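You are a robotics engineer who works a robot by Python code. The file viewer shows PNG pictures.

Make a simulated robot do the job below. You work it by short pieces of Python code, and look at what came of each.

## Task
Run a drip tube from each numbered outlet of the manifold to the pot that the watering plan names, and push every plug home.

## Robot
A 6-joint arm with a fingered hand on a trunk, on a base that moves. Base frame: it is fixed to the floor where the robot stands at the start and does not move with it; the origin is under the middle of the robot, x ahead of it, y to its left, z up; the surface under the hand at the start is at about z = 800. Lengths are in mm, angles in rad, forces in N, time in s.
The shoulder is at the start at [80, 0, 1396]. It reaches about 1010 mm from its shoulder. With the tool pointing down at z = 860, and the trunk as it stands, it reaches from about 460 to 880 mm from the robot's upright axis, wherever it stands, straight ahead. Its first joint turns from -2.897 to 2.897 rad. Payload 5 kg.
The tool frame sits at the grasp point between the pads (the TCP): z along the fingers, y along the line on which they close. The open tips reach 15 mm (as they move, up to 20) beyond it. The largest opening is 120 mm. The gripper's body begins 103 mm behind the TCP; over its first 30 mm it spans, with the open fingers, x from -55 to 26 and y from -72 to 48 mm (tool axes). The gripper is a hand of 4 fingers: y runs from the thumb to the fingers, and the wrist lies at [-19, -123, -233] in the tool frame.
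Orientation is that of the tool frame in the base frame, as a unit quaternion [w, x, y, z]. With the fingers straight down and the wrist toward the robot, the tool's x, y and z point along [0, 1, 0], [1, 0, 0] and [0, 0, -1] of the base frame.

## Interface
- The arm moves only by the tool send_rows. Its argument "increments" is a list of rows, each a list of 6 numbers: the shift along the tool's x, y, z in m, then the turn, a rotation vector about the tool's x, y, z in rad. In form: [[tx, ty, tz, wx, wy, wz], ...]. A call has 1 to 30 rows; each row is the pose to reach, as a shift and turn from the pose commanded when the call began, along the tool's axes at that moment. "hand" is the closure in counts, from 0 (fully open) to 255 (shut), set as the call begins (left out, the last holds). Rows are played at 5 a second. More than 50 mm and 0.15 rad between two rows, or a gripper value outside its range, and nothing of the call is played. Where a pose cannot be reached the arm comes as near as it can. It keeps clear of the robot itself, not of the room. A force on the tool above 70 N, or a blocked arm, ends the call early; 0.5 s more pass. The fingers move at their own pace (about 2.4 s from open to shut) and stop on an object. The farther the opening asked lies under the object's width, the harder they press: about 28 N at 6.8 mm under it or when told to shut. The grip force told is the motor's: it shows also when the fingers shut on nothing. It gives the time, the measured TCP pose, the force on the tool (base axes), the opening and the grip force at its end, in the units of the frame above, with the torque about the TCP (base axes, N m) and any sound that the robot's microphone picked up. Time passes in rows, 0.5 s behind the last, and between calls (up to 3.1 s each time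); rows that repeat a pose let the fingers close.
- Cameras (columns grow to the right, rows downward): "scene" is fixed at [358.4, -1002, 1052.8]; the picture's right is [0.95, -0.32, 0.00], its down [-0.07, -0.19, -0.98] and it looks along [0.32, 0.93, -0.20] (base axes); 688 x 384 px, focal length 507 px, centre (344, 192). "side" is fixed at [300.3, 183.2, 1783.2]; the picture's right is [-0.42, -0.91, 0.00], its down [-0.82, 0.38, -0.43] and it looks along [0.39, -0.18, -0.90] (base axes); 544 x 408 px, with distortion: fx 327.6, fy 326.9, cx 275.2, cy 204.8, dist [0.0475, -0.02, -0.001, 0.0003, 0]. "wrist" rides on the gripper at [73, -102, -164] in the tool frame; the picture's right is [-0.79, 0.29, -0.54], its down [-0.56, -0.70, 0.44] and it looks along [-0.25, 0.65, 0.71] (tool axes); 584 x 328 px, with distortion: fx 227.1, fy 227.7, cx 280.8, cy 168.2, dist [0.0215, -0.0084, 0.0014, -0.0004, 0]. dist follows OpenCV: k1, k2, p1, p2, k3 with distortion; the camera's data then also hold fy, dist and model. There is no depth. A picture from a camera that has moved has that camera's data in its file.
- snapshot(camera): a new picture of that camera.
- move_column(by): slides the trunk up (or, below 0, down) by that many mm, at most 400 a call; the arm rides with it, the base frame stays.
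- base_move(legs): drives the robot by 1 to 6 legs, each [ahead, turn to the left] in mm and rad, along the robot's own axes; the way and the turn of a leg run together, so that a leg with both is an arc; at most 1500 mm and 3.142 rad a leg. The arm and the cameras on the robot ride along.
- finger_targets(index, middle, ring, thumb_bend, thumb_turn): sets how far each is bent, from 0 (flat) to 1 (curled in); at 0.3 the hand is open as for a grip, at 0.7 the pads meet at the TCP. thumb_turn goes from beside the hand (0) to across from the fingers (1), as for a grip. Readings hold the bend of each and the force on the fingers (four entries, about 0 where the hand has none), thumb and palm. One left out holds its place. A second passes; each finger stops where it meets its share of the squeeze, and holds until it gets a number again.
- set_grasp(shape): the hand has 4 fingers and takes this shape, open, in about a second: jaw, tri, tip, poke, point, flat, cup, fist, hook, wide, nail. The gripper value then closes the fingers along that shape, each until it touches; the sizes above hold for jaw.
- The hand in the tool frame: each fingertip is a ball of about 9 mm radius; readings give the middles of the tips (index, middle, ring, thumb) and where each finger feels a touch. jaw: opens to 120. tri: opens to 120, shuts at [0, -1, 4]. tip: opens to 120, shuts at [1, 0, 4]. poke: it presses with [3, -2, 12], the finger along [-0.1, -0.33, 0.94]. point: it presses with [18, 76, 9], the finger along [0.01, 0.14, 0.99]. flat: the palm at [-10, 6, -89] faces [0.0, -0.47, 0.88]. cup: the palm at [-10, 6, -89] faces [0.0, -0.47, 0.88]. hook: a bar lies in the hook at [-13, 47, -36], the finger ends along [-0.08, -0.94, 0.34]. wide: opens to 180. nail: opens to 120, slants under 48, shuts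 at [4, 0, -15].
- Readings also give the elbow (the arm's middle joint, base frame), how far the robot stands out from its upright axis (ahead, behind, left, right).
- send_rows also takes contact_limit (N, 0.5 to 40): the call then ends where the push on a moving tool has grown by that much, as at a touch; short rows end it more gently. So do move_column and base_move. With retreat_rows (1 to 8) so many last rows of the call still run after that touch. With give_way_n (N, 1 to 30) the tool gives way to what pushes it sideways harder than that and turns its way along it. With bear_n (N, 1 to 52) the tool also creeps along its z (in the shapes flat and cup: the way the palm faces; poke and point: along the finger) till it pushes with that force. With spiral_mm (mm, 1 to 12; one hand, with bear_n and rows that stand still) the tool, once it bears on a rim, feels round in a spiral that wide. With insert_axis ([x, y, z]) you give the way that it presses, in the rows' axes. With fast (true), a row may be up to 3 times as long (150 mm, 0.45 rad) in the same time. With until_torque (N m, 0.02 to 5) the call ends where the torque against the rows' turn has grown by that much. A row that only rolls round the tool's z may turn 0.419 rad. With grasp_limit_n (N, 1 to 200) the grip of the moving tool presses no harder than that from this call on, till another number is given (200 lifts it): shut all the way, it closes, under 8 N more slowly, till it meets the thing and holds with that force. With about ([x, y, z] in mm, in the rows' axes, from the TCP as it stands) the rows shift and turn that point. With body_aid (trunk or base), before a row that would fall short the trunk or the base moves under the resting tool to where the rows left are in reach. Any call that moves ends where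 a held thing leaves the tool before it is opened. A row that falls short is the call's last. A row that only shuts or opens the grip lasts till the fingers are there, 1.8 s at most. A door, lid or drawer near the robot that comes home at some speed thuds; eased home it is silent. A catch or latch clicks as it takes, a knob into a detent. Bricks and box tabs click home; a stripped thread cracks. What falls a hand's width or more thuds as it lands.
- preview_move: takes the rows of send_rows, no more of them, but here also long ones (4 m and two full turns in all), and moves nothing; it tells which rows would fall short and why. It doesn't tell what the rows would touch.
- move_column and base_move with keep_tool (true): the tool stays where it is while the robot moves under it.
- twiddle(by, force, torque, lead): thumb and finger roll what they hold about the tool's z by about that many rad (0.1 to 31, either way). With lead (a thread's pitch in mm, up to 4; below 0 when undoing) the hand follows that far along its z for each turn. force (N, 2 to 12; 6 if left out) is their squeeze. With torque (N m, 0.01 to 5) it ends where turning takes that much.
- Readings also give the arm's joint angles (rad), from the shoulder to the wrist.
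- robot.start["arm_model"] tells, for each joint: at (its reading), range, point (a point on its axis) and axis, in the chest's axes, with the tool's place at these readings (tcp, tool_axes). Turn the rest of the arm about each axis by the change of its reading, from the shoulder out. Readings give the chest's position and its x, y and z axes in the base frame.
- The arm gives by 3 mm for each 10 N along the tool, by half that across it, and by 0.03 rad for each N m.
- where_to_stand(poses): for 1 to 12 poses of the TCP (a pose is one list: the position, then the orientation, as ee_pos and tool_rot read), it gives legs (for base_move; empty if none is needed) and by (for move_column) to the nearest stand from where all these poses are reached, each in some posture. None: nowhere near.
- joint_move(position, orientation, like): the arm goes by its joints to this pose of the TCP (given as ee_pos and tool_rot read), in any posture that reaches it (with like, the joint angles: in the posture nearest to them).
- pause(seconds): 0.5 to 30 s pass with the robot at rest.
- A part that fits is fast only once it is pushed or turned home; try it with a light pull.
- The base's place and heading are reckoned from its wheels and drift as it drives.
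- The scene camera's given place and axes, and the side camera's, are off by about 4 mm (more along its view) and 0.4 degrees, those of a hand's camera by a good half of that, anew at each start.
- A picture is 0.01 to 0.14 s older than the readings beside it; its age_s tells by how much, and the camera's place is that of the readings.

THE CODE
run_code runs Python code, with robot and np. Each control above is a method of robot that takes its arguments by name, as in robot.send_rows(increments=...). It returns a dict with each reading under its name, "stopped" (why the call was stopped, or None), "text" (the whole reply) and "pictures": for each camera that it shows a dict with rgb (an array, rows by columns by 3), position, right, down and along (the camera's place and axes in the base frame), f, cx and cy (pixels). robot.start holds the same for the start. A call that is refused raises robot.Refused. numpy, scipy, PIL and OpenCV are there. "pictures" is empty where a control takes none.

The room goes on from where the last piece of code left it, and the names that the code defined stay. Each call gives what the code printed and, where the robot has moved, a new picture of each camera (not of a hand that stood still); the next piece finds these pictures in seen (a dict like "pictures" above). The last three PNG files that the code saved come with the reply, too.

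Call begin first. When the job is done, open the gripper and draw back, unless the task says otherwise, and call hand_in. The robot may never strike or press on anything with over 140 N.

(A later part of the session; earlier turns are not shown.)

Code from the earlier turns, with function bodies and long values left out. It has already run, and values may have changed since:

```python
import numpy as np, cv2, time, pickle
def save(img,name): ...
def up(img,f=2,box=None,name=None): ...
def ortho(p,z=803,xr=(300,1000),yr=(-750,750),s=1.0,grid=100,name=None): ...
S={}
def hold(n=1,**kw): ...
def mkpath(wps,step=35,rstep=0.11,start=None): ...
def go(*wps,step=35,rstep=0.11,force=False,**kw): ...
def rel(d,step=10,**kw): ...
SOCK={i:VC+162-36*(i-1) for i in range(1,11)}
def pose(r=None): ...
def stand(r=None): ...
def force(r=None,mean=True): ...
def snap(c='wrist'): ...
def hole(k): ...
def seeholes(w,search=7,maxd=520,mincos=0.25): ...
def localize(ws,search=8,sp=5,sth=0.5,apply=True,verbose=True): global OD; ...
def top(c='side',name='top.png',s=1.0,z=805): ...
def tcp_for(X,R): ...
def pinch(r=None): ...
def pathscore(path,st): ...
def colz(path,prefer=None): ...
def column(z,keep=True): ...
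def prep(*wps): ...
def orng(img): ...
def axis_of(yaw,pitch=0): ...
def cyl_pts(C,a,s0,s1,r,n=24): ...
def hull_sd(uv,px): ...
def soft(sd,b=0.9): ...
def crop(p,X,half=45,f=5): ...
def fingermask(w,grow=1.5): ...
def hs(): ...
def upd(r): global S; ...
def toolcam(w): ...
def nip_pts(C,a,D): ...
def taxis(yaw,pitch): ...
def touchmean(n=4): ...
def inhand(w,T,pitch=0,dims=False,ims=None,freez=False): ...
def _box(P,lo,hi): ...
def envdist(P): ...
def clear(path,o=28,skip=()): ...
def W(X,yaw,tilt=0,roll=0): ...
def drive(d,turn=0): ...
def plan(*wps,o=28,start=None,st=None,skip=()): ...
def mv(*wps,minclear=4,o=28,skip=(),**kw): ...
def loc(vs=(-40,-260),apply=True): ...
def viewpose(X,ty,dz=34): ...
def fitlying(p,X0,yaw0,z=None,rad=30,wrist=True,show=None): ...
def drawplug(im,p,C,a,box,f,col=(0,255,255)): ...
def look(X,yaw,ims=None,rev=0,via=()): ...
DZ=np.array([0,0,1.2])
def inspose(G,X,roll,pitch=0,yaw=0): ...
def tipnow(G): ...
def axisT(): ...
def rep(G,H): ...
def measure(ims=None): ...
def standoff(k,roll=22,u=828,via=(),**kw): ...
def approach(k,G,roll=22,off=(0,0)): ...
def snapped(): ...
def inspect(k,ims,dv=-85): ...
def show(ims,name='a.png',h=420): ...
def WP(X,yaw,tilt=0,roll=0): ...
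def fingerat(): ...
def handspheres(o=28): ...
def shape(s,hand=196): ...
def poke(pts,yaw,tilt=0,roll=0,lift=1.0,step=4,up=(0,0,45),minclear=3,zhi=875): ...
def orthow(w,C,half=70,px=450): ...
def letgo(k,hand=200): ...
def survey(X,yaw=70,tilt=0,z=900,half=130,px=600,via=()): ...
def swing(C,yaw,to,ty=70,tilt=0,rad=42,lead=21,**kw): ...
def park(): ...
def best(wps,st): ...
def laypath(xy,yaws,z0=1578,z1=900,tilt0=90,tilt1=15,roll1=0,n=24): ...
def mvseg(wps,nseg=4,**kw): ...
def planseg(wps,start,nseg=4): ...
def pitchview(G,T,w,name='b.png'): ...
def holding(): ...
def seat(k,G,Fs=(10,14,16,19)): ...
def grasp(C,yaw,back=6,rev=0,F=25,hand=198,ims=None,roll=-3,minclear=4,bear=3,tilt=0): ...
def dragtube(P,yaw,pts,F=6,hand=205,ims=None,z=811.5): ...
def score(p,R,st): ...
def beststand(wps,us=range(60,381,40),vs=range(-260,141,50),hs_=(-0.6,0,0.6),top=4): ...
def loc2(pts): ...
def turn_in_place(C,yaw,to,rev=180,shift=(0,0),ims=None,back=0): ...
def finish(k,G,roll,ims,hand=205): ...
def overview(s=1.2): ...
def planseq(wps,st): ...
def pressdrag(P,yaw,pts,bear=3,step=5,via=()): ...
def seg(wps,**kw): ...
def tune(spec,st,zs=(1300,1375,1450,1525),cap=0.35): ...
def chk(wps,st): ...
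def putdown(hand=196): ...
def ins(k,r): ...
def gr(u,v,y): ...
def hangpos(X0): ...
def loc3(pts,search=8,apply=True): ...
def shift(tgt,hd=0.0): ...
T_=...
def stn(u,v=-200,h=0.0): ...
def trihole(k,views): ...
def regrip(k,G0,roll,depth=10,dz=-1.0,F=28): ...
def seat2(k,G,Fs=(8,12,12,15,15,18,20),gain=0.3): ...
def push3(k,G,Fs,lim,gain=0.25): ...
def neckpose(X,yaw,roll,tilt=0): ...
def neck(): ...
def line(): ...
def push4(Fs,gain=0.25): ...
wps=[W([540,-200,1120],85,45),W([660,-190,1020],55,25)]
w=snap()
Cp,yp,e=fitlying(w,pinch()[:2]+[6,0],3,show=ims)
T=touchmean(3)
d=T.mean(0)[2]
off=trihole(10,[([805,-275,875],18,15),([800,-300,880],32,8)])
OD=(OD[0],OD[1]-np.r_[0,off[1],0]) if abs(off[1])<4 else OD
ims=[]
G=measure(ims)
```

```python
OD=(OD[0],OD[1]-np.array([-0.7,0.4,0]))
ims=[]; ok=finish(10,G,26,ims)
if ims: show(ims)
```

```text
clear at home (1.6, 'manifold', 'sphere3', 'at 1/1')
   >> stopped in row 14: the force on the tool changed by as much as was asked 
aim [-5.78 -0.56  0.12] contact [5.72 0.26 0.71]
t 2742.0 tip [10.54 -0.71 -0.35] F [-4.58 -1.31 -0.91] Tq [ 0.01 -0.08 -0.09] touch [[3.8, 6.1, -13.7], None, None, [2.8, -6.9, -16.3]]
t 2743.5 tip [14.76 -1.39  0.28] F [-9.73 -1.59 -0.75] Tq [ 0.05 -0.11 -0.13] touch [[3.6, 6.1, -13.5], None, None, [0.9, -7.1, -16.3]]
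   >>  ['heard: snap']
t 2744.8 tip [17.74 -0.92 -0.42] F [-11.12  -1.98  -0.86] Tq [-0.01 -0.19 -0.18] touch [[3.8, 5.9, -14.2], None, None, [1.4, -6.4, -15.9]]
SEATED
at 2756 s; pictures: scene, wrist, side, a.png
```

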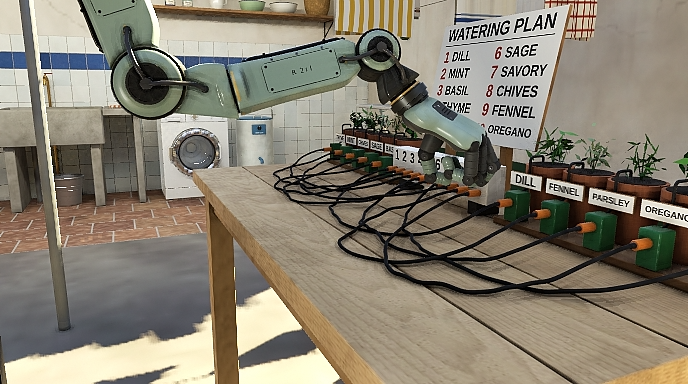

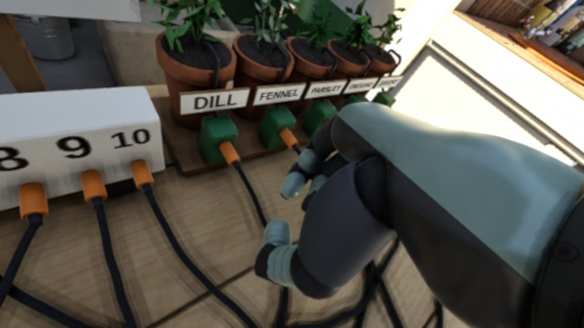

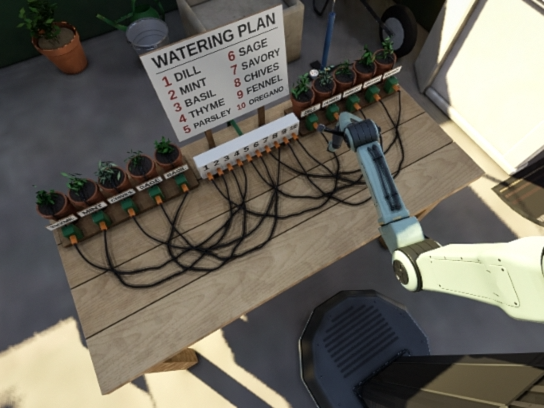

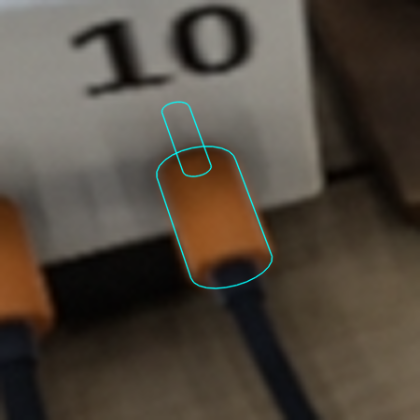

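```python
mv(W([790,-300,930],15,0,5)); drive(130)
tiles=[]
def downview(v,keys,roll=10):
    for yaw,u in ((0,812),(10,806),(20,800),(30,795)):
        wp=W([u,v,905],yaw,0,roll)
        if float(best([wp],stand()).split('/')[1])>0.1 and clear(mkpath([wp]))[0]>8: break
    else: print('skip',v); return
    mv(wp,step=30); hold(2); w=snap()
    c=np.mean([hole(k) for k in keys],0); half=max(50,abs(SOCK[keys[0]]-SOCK[keys[-1]])/2+30)
    im=ortho(w,z=850.7,xr=(850,925),yr=(c[1]-half,c[1]+half),s=3.0,grid=0)
    for k in keys:
        col=int((c[1]+half-SOCK[k])*3); cv2.line(im,(col-30,int((925-877)*3)),(col+30,int((925-877)*3)),(0,255,255),1); cv2.putText(im,str(k),(col-20,215),0,0.5,(255,255,0),1)
    tiles.append(im); print(v,yaw,w['position'])
downview(-690,['OREGANO','SAVORY']); downview(-500,['DILL','FENNEL','PARSLEY']); downview(-280,[7,8,9,10]); downview(-160,[4,5,6]); downview(-50,[1,2,3])
Wd=max(t.shape[1] for t in tiles); save(np.vstack([np.pad(t,((0,4),(0,Wd-t.shape[1]),(0,0))) for t in tiles]),'a.png')
```

```text
stand [ 259.41 -198.02    0.04 1448.2 ] pinch [ 792.06 -303.21  929.84]
-690 0 [ 884.12 -617.87 1067.03]
-500 0 [ 878.37 -425.4  1069.58]
-280 0 [ 881.76 -206.2  1069.21]
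-160 0 [ 878.05  -89.15 1066.06]
-50 0 [ 884.15   21.9  1070.18]
at 2775 s; pictures: scene, wrist, side, a.png
```

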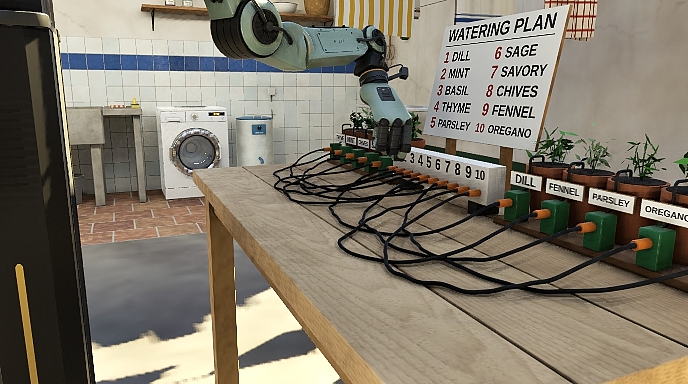

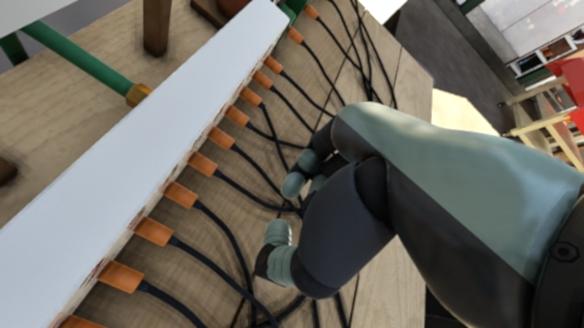

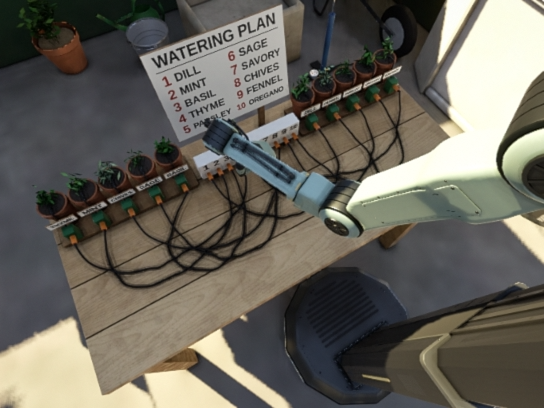

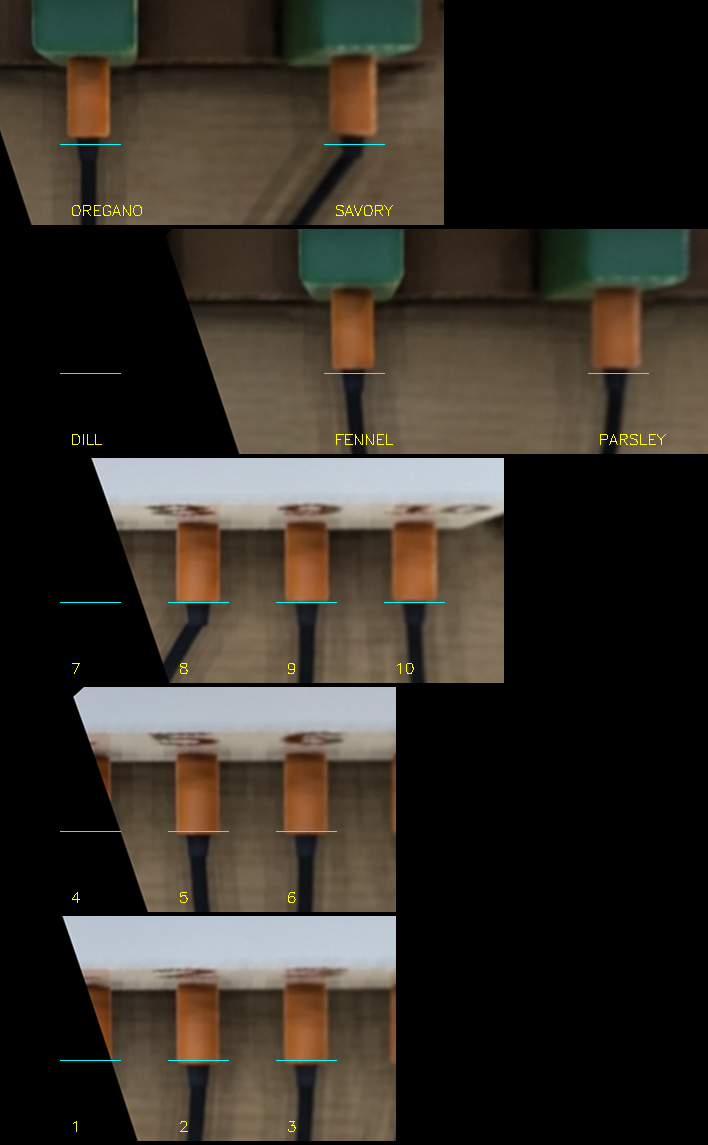

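```python
tiles=[]
downview(-400,['DILL','FENNEL']); downview(-215,[7,8,9]); downview(-100,[4,5,6]); downview(10,[1,2,3])
mv(W([790,-20,1060],30,0)); column(1500)
try:
    shift((255,40),0.0)
    downview(100,['BASIL']); downview(270,['CHIVES','SAGE']); downview(440,['THYME','MINT'])
except RuntimeError as e: print(e)
Wd=max(t.shape[1] for t in tiles); T_=[np.pad(t,((0,4),(0,Wd-t.shape[1]+4),(0,0))) for t in tiles]
if len(T_)%2: T_.append(T_[0]*0)
save(np.vstack([np.hstack(T_[i:i+2]) for i in range(0,len(T_),2)]),'a.png')
```

```text
-400 0 [ 881.4  -326.31 1065.75]
-215 0 [ 881.04 -141.3  1071.19]
-100 0 [ 879.51  -27.4  1067.1 ]
10 0 [ 881.72   86.43 1070.45]
Traceback (most recent call last):
  File "code207", line 3, in <module>
    mv(W([790,-20,1060],30,0)); column(1500)
    ~~^^^^^^^^^^^^^^^^^^^^^^^^
RuntimeError: path: limit q=[-0.58  0.26  1.69 -0.67 -1.98  1.49] at [ 791.19  -15.58 1019.06]
at 2786 s; pictures: scene, wrist, side
```

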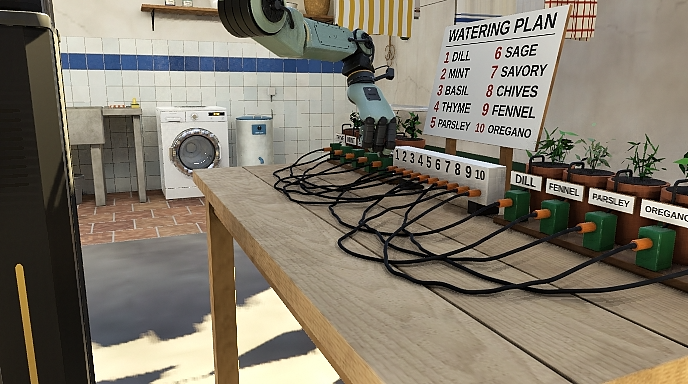

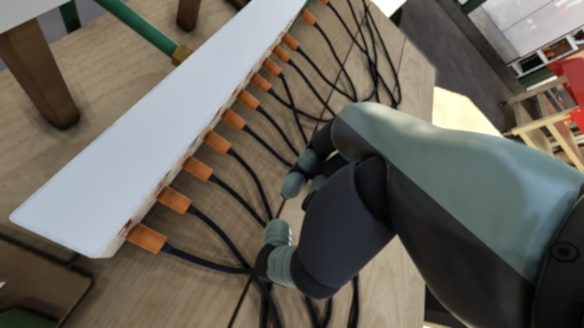

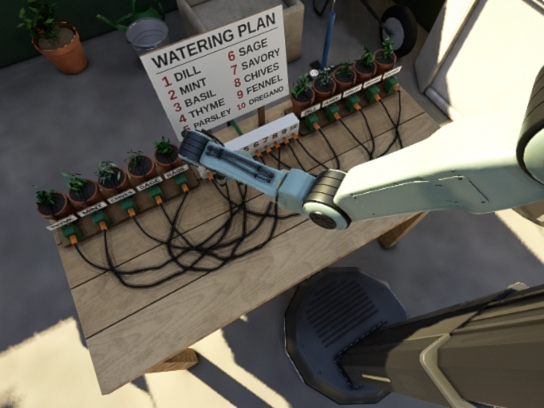

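```python
st=stand(); print(np.array(st)); cands=[]
for X in ([800,0,980],[810,60,980],[790,100,1000],[820,-40,980]):
    for y in (0,15,30,45):
        for t in (10,25,40):
            wp=W(X,y,t)
            if clear([wp])[0]<35: continue
            sc=min([score(*wp,s) for s in (st,(st[0],st[1],1.57,st[3]),(250,40,1.57,st[3]),(250,40,0,st[3]),(250,40,0.8,st[3]))]+[pathscore(mkpath([wp]),st)])
            cands.append((round(float(sc),2),X,y,t))
cands.sort(reverse=True); print(cands[:4])
sc,X,y,t=cands[0]
try:
    if sc>0.1:
        mv(W(X,y,t)); shift((262,40),0.0)
        downview(100,['BASIL']); downview(270,['CHIVES','SAGE']); downview(440,['THYME','MINT'])
except RuntimeError as e: print(e)
Wd=max(t.shape[1] for t in tiles); T_=[np.pad(t,((0,4),(0,Wd-t.shape[1]+4),(0,0))) for t in tiles]
if len(T_)%2: T_.append(T_[0]*0)
save(np.vstack([np.hstack(T_[i:i+2]) for i in range(0,len(T_),2)]),'a.png')
```

```text
[ 258.29 -198.12    0.04 1548.  ]
[(0.16, [820, -40, 980], 15, 10), (0.16, [810, 60, 980], 15, 10), (0.14, [810, 60, 980], 0, 25), (0.12, [800, 0, 980], 15, 10)]
turn 1.55 way 239 [0.22, 0.38, 0.33, 0.13]
[ 268.18   45.09   -0.07 1548.4 ] [814.79 -62.19 980.08]
100 0 [ 879.19  171.71 1066.45]
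270 0 [ 882.37  344.42 1069.1 ]
path: limit q=[-0.73  0.47  1.25 -0.41 -1.99  2.11] at [810.51 302.2  890.72]
at 2824 s; pictures: scene, wrist, side, a.png
```

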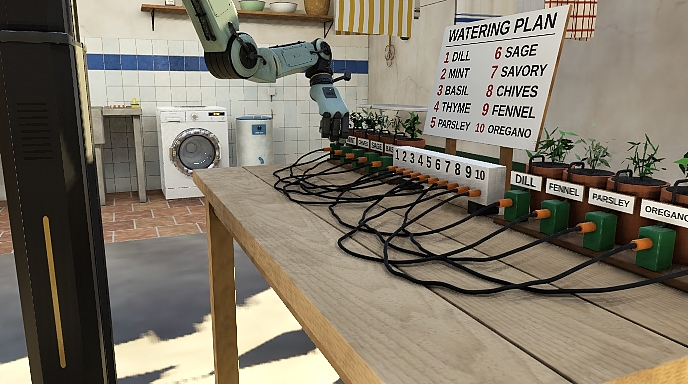

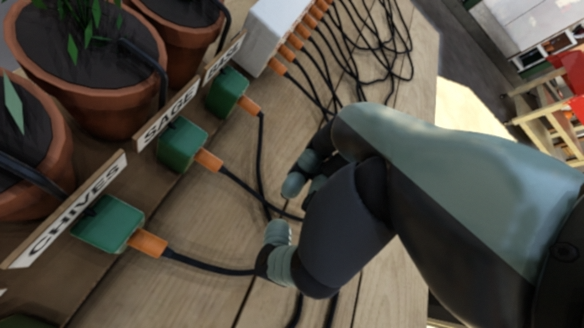

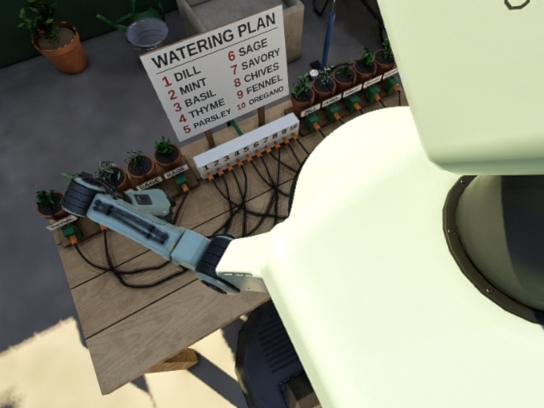

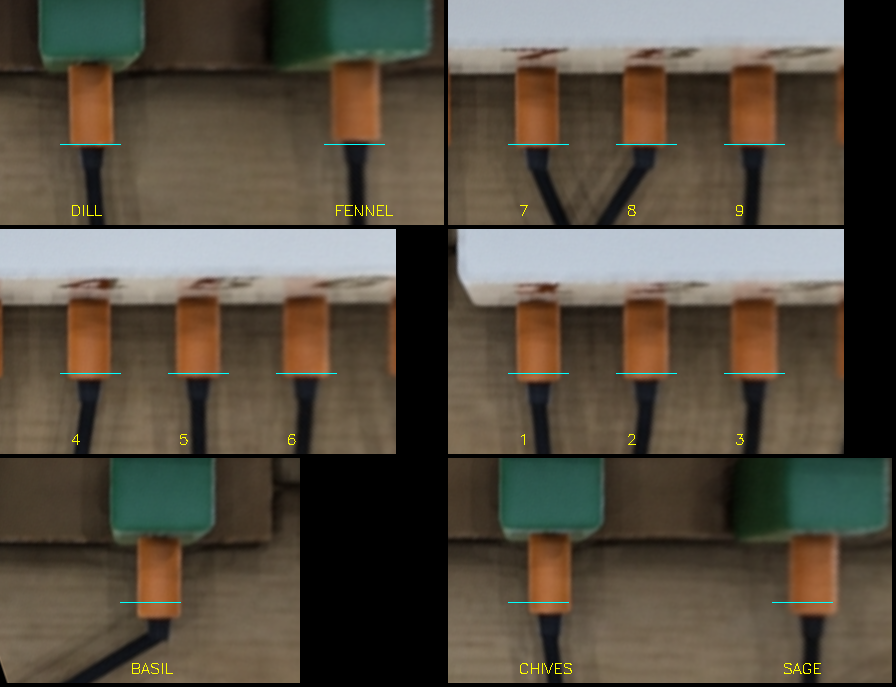

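```python
print(pinch(),np.array(stand()))
st=stand(); cands=[]
for X in ([800,450,905],[790,440,920],[810,460,920]):
    for y in (20,30,40,50):
        for t in (0,10):
            wps=[W([800,300,915],25,5,5),W(X,y,t,5)]
            if clear(mkpath(wps))[0]<20: continue
            cands.append((round(float(min(pathscore(mkpath(wps)[1:],st),0.2)-y/1000),3),X,y,t))
cands.sort(reverse=True); print(cands[:3]); sc,X,y,t=cands[0]
go(W([800,300,915],25,5,5),W(X,y,t,5),step=25); hold(2); w=snap()
save(ortho(w,z=850.7,xr=(840,935),yr=(380,560),s=4.0,grid=0),'a.png'); print(w['position'])
```

```text
[813.79 272.01 906.29] [ 267.74   46.84   -0.07 1475.1 ]
[(0.037, [810, 460, 920], 20, 10), (0.037, [810, 460, 920], 20, 0), (0.037, [800, 450, 905], 20, 10)]
[ 819.2   557.1  1084.37]
at 2827 s; pictures: scene, wrist, side, a.png
```

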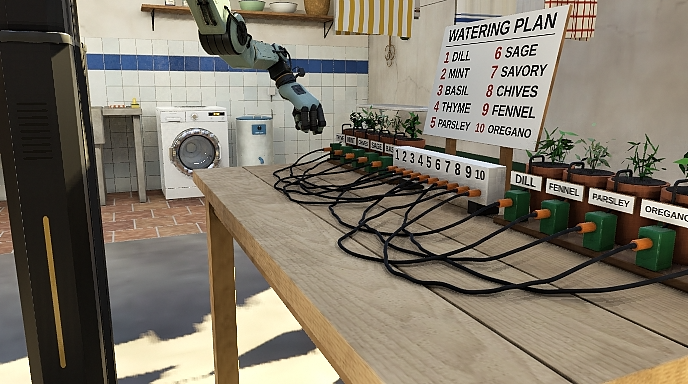

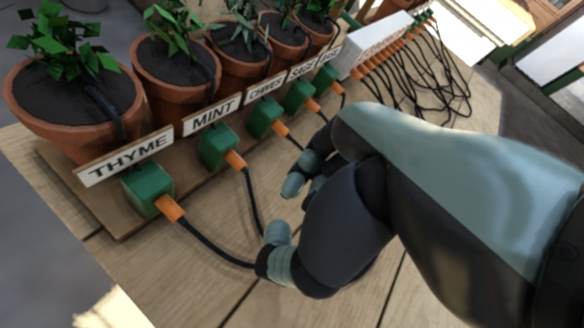

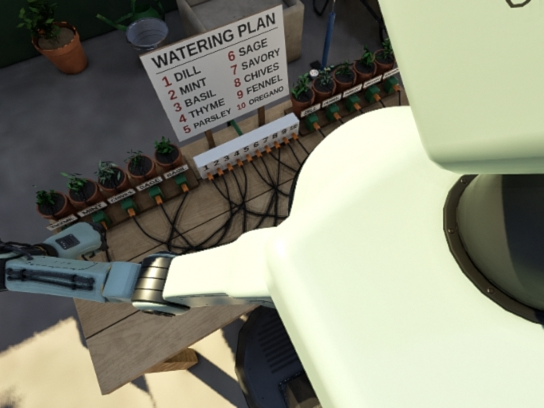

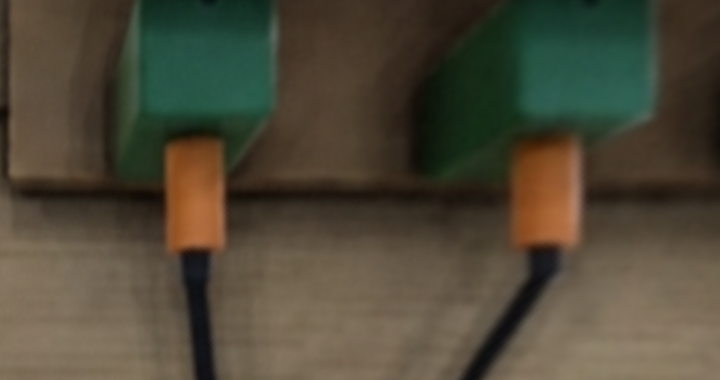

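```python
mv(W([740,380,980],45,10)); drive(-170); mv(W([700,0,1050],50,0)); mv(W([620,-480,1080],55,0)); hold(10,hand=0,grasp_limit_n=200)
upd(robot.base_move(legs=[[-90,0]])); r=upd(robot.pause(seconds=3)); print(pinch(),S['opening'],force(),S['extra'])
top(s=1.2)
a=robot.start['pictures']['side']['rgb']; b=snap('side')['rgb']
save(np.hstack([up(a,3,(20,0,300,260)),up(b,3,(20,0,300,260))]),'a.png')
a=robot.start['pictures']['scene']['rgb']; b=snap('scene')['rgb']
save(np.hstack([up(a,2,(300,0,688,300)),up(b,2,(300,0,688,300))]),'b.png')
```

```text
stand [  98.5    56.36   -0.06 1475.3 ] pinch [736.48 381.75 978.89]
[ 534.02 -471.41 1080.91] 113.9 [-0.03  0.07 -0.12] []
at 2856 s; pictures: scene, wrist, side, top.png, a.png, b.png
```

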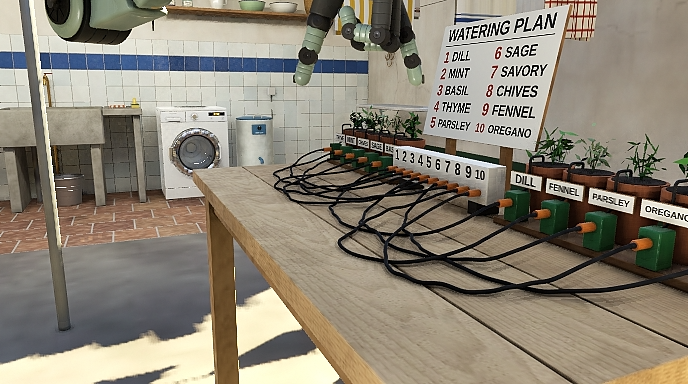

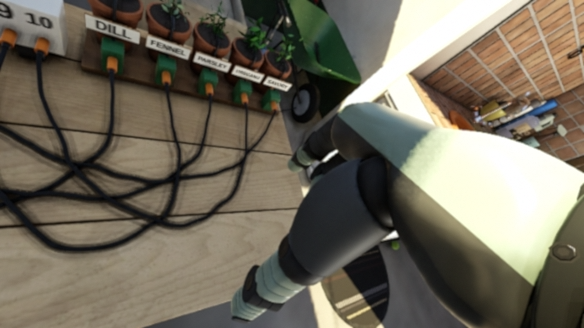

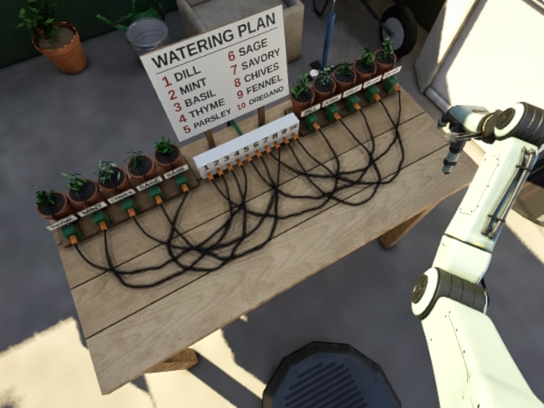

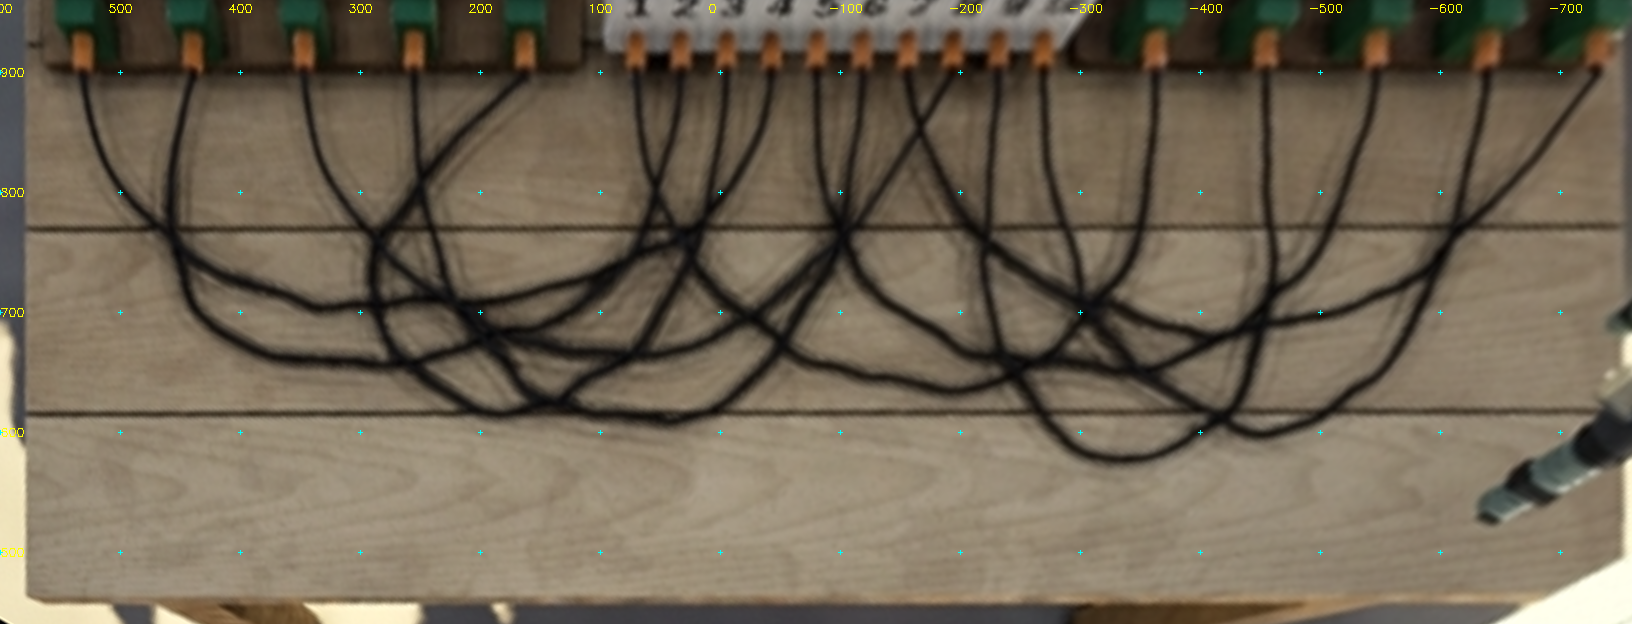

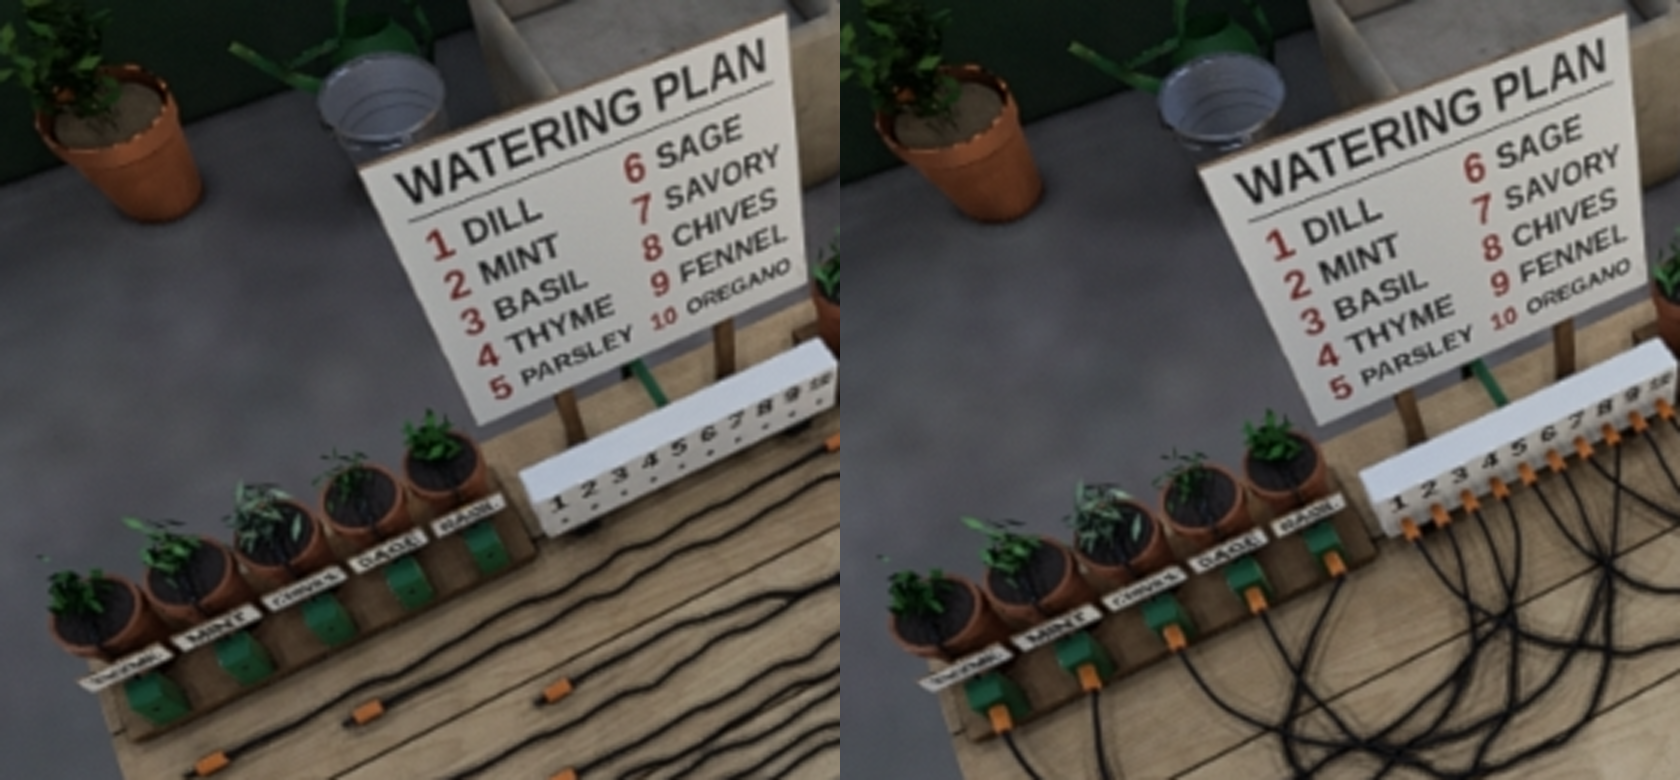

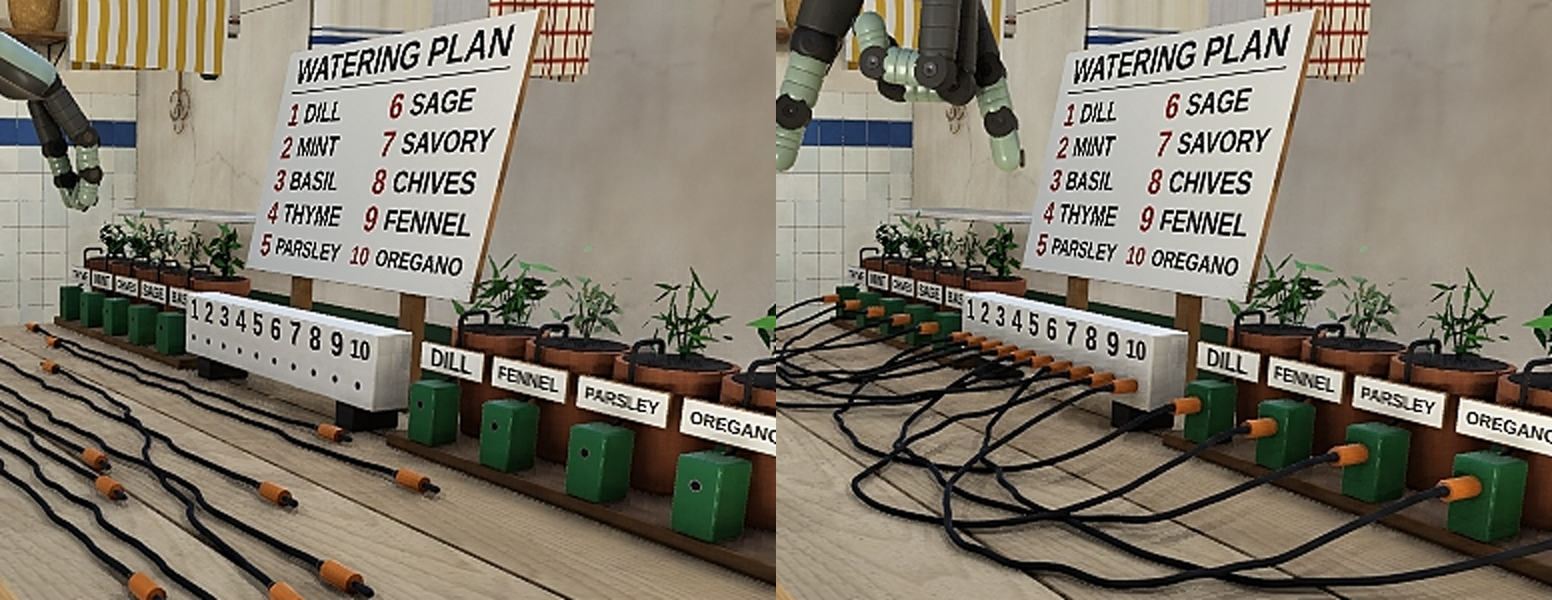

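Request:
hand_in()

```text
Handed in.
```

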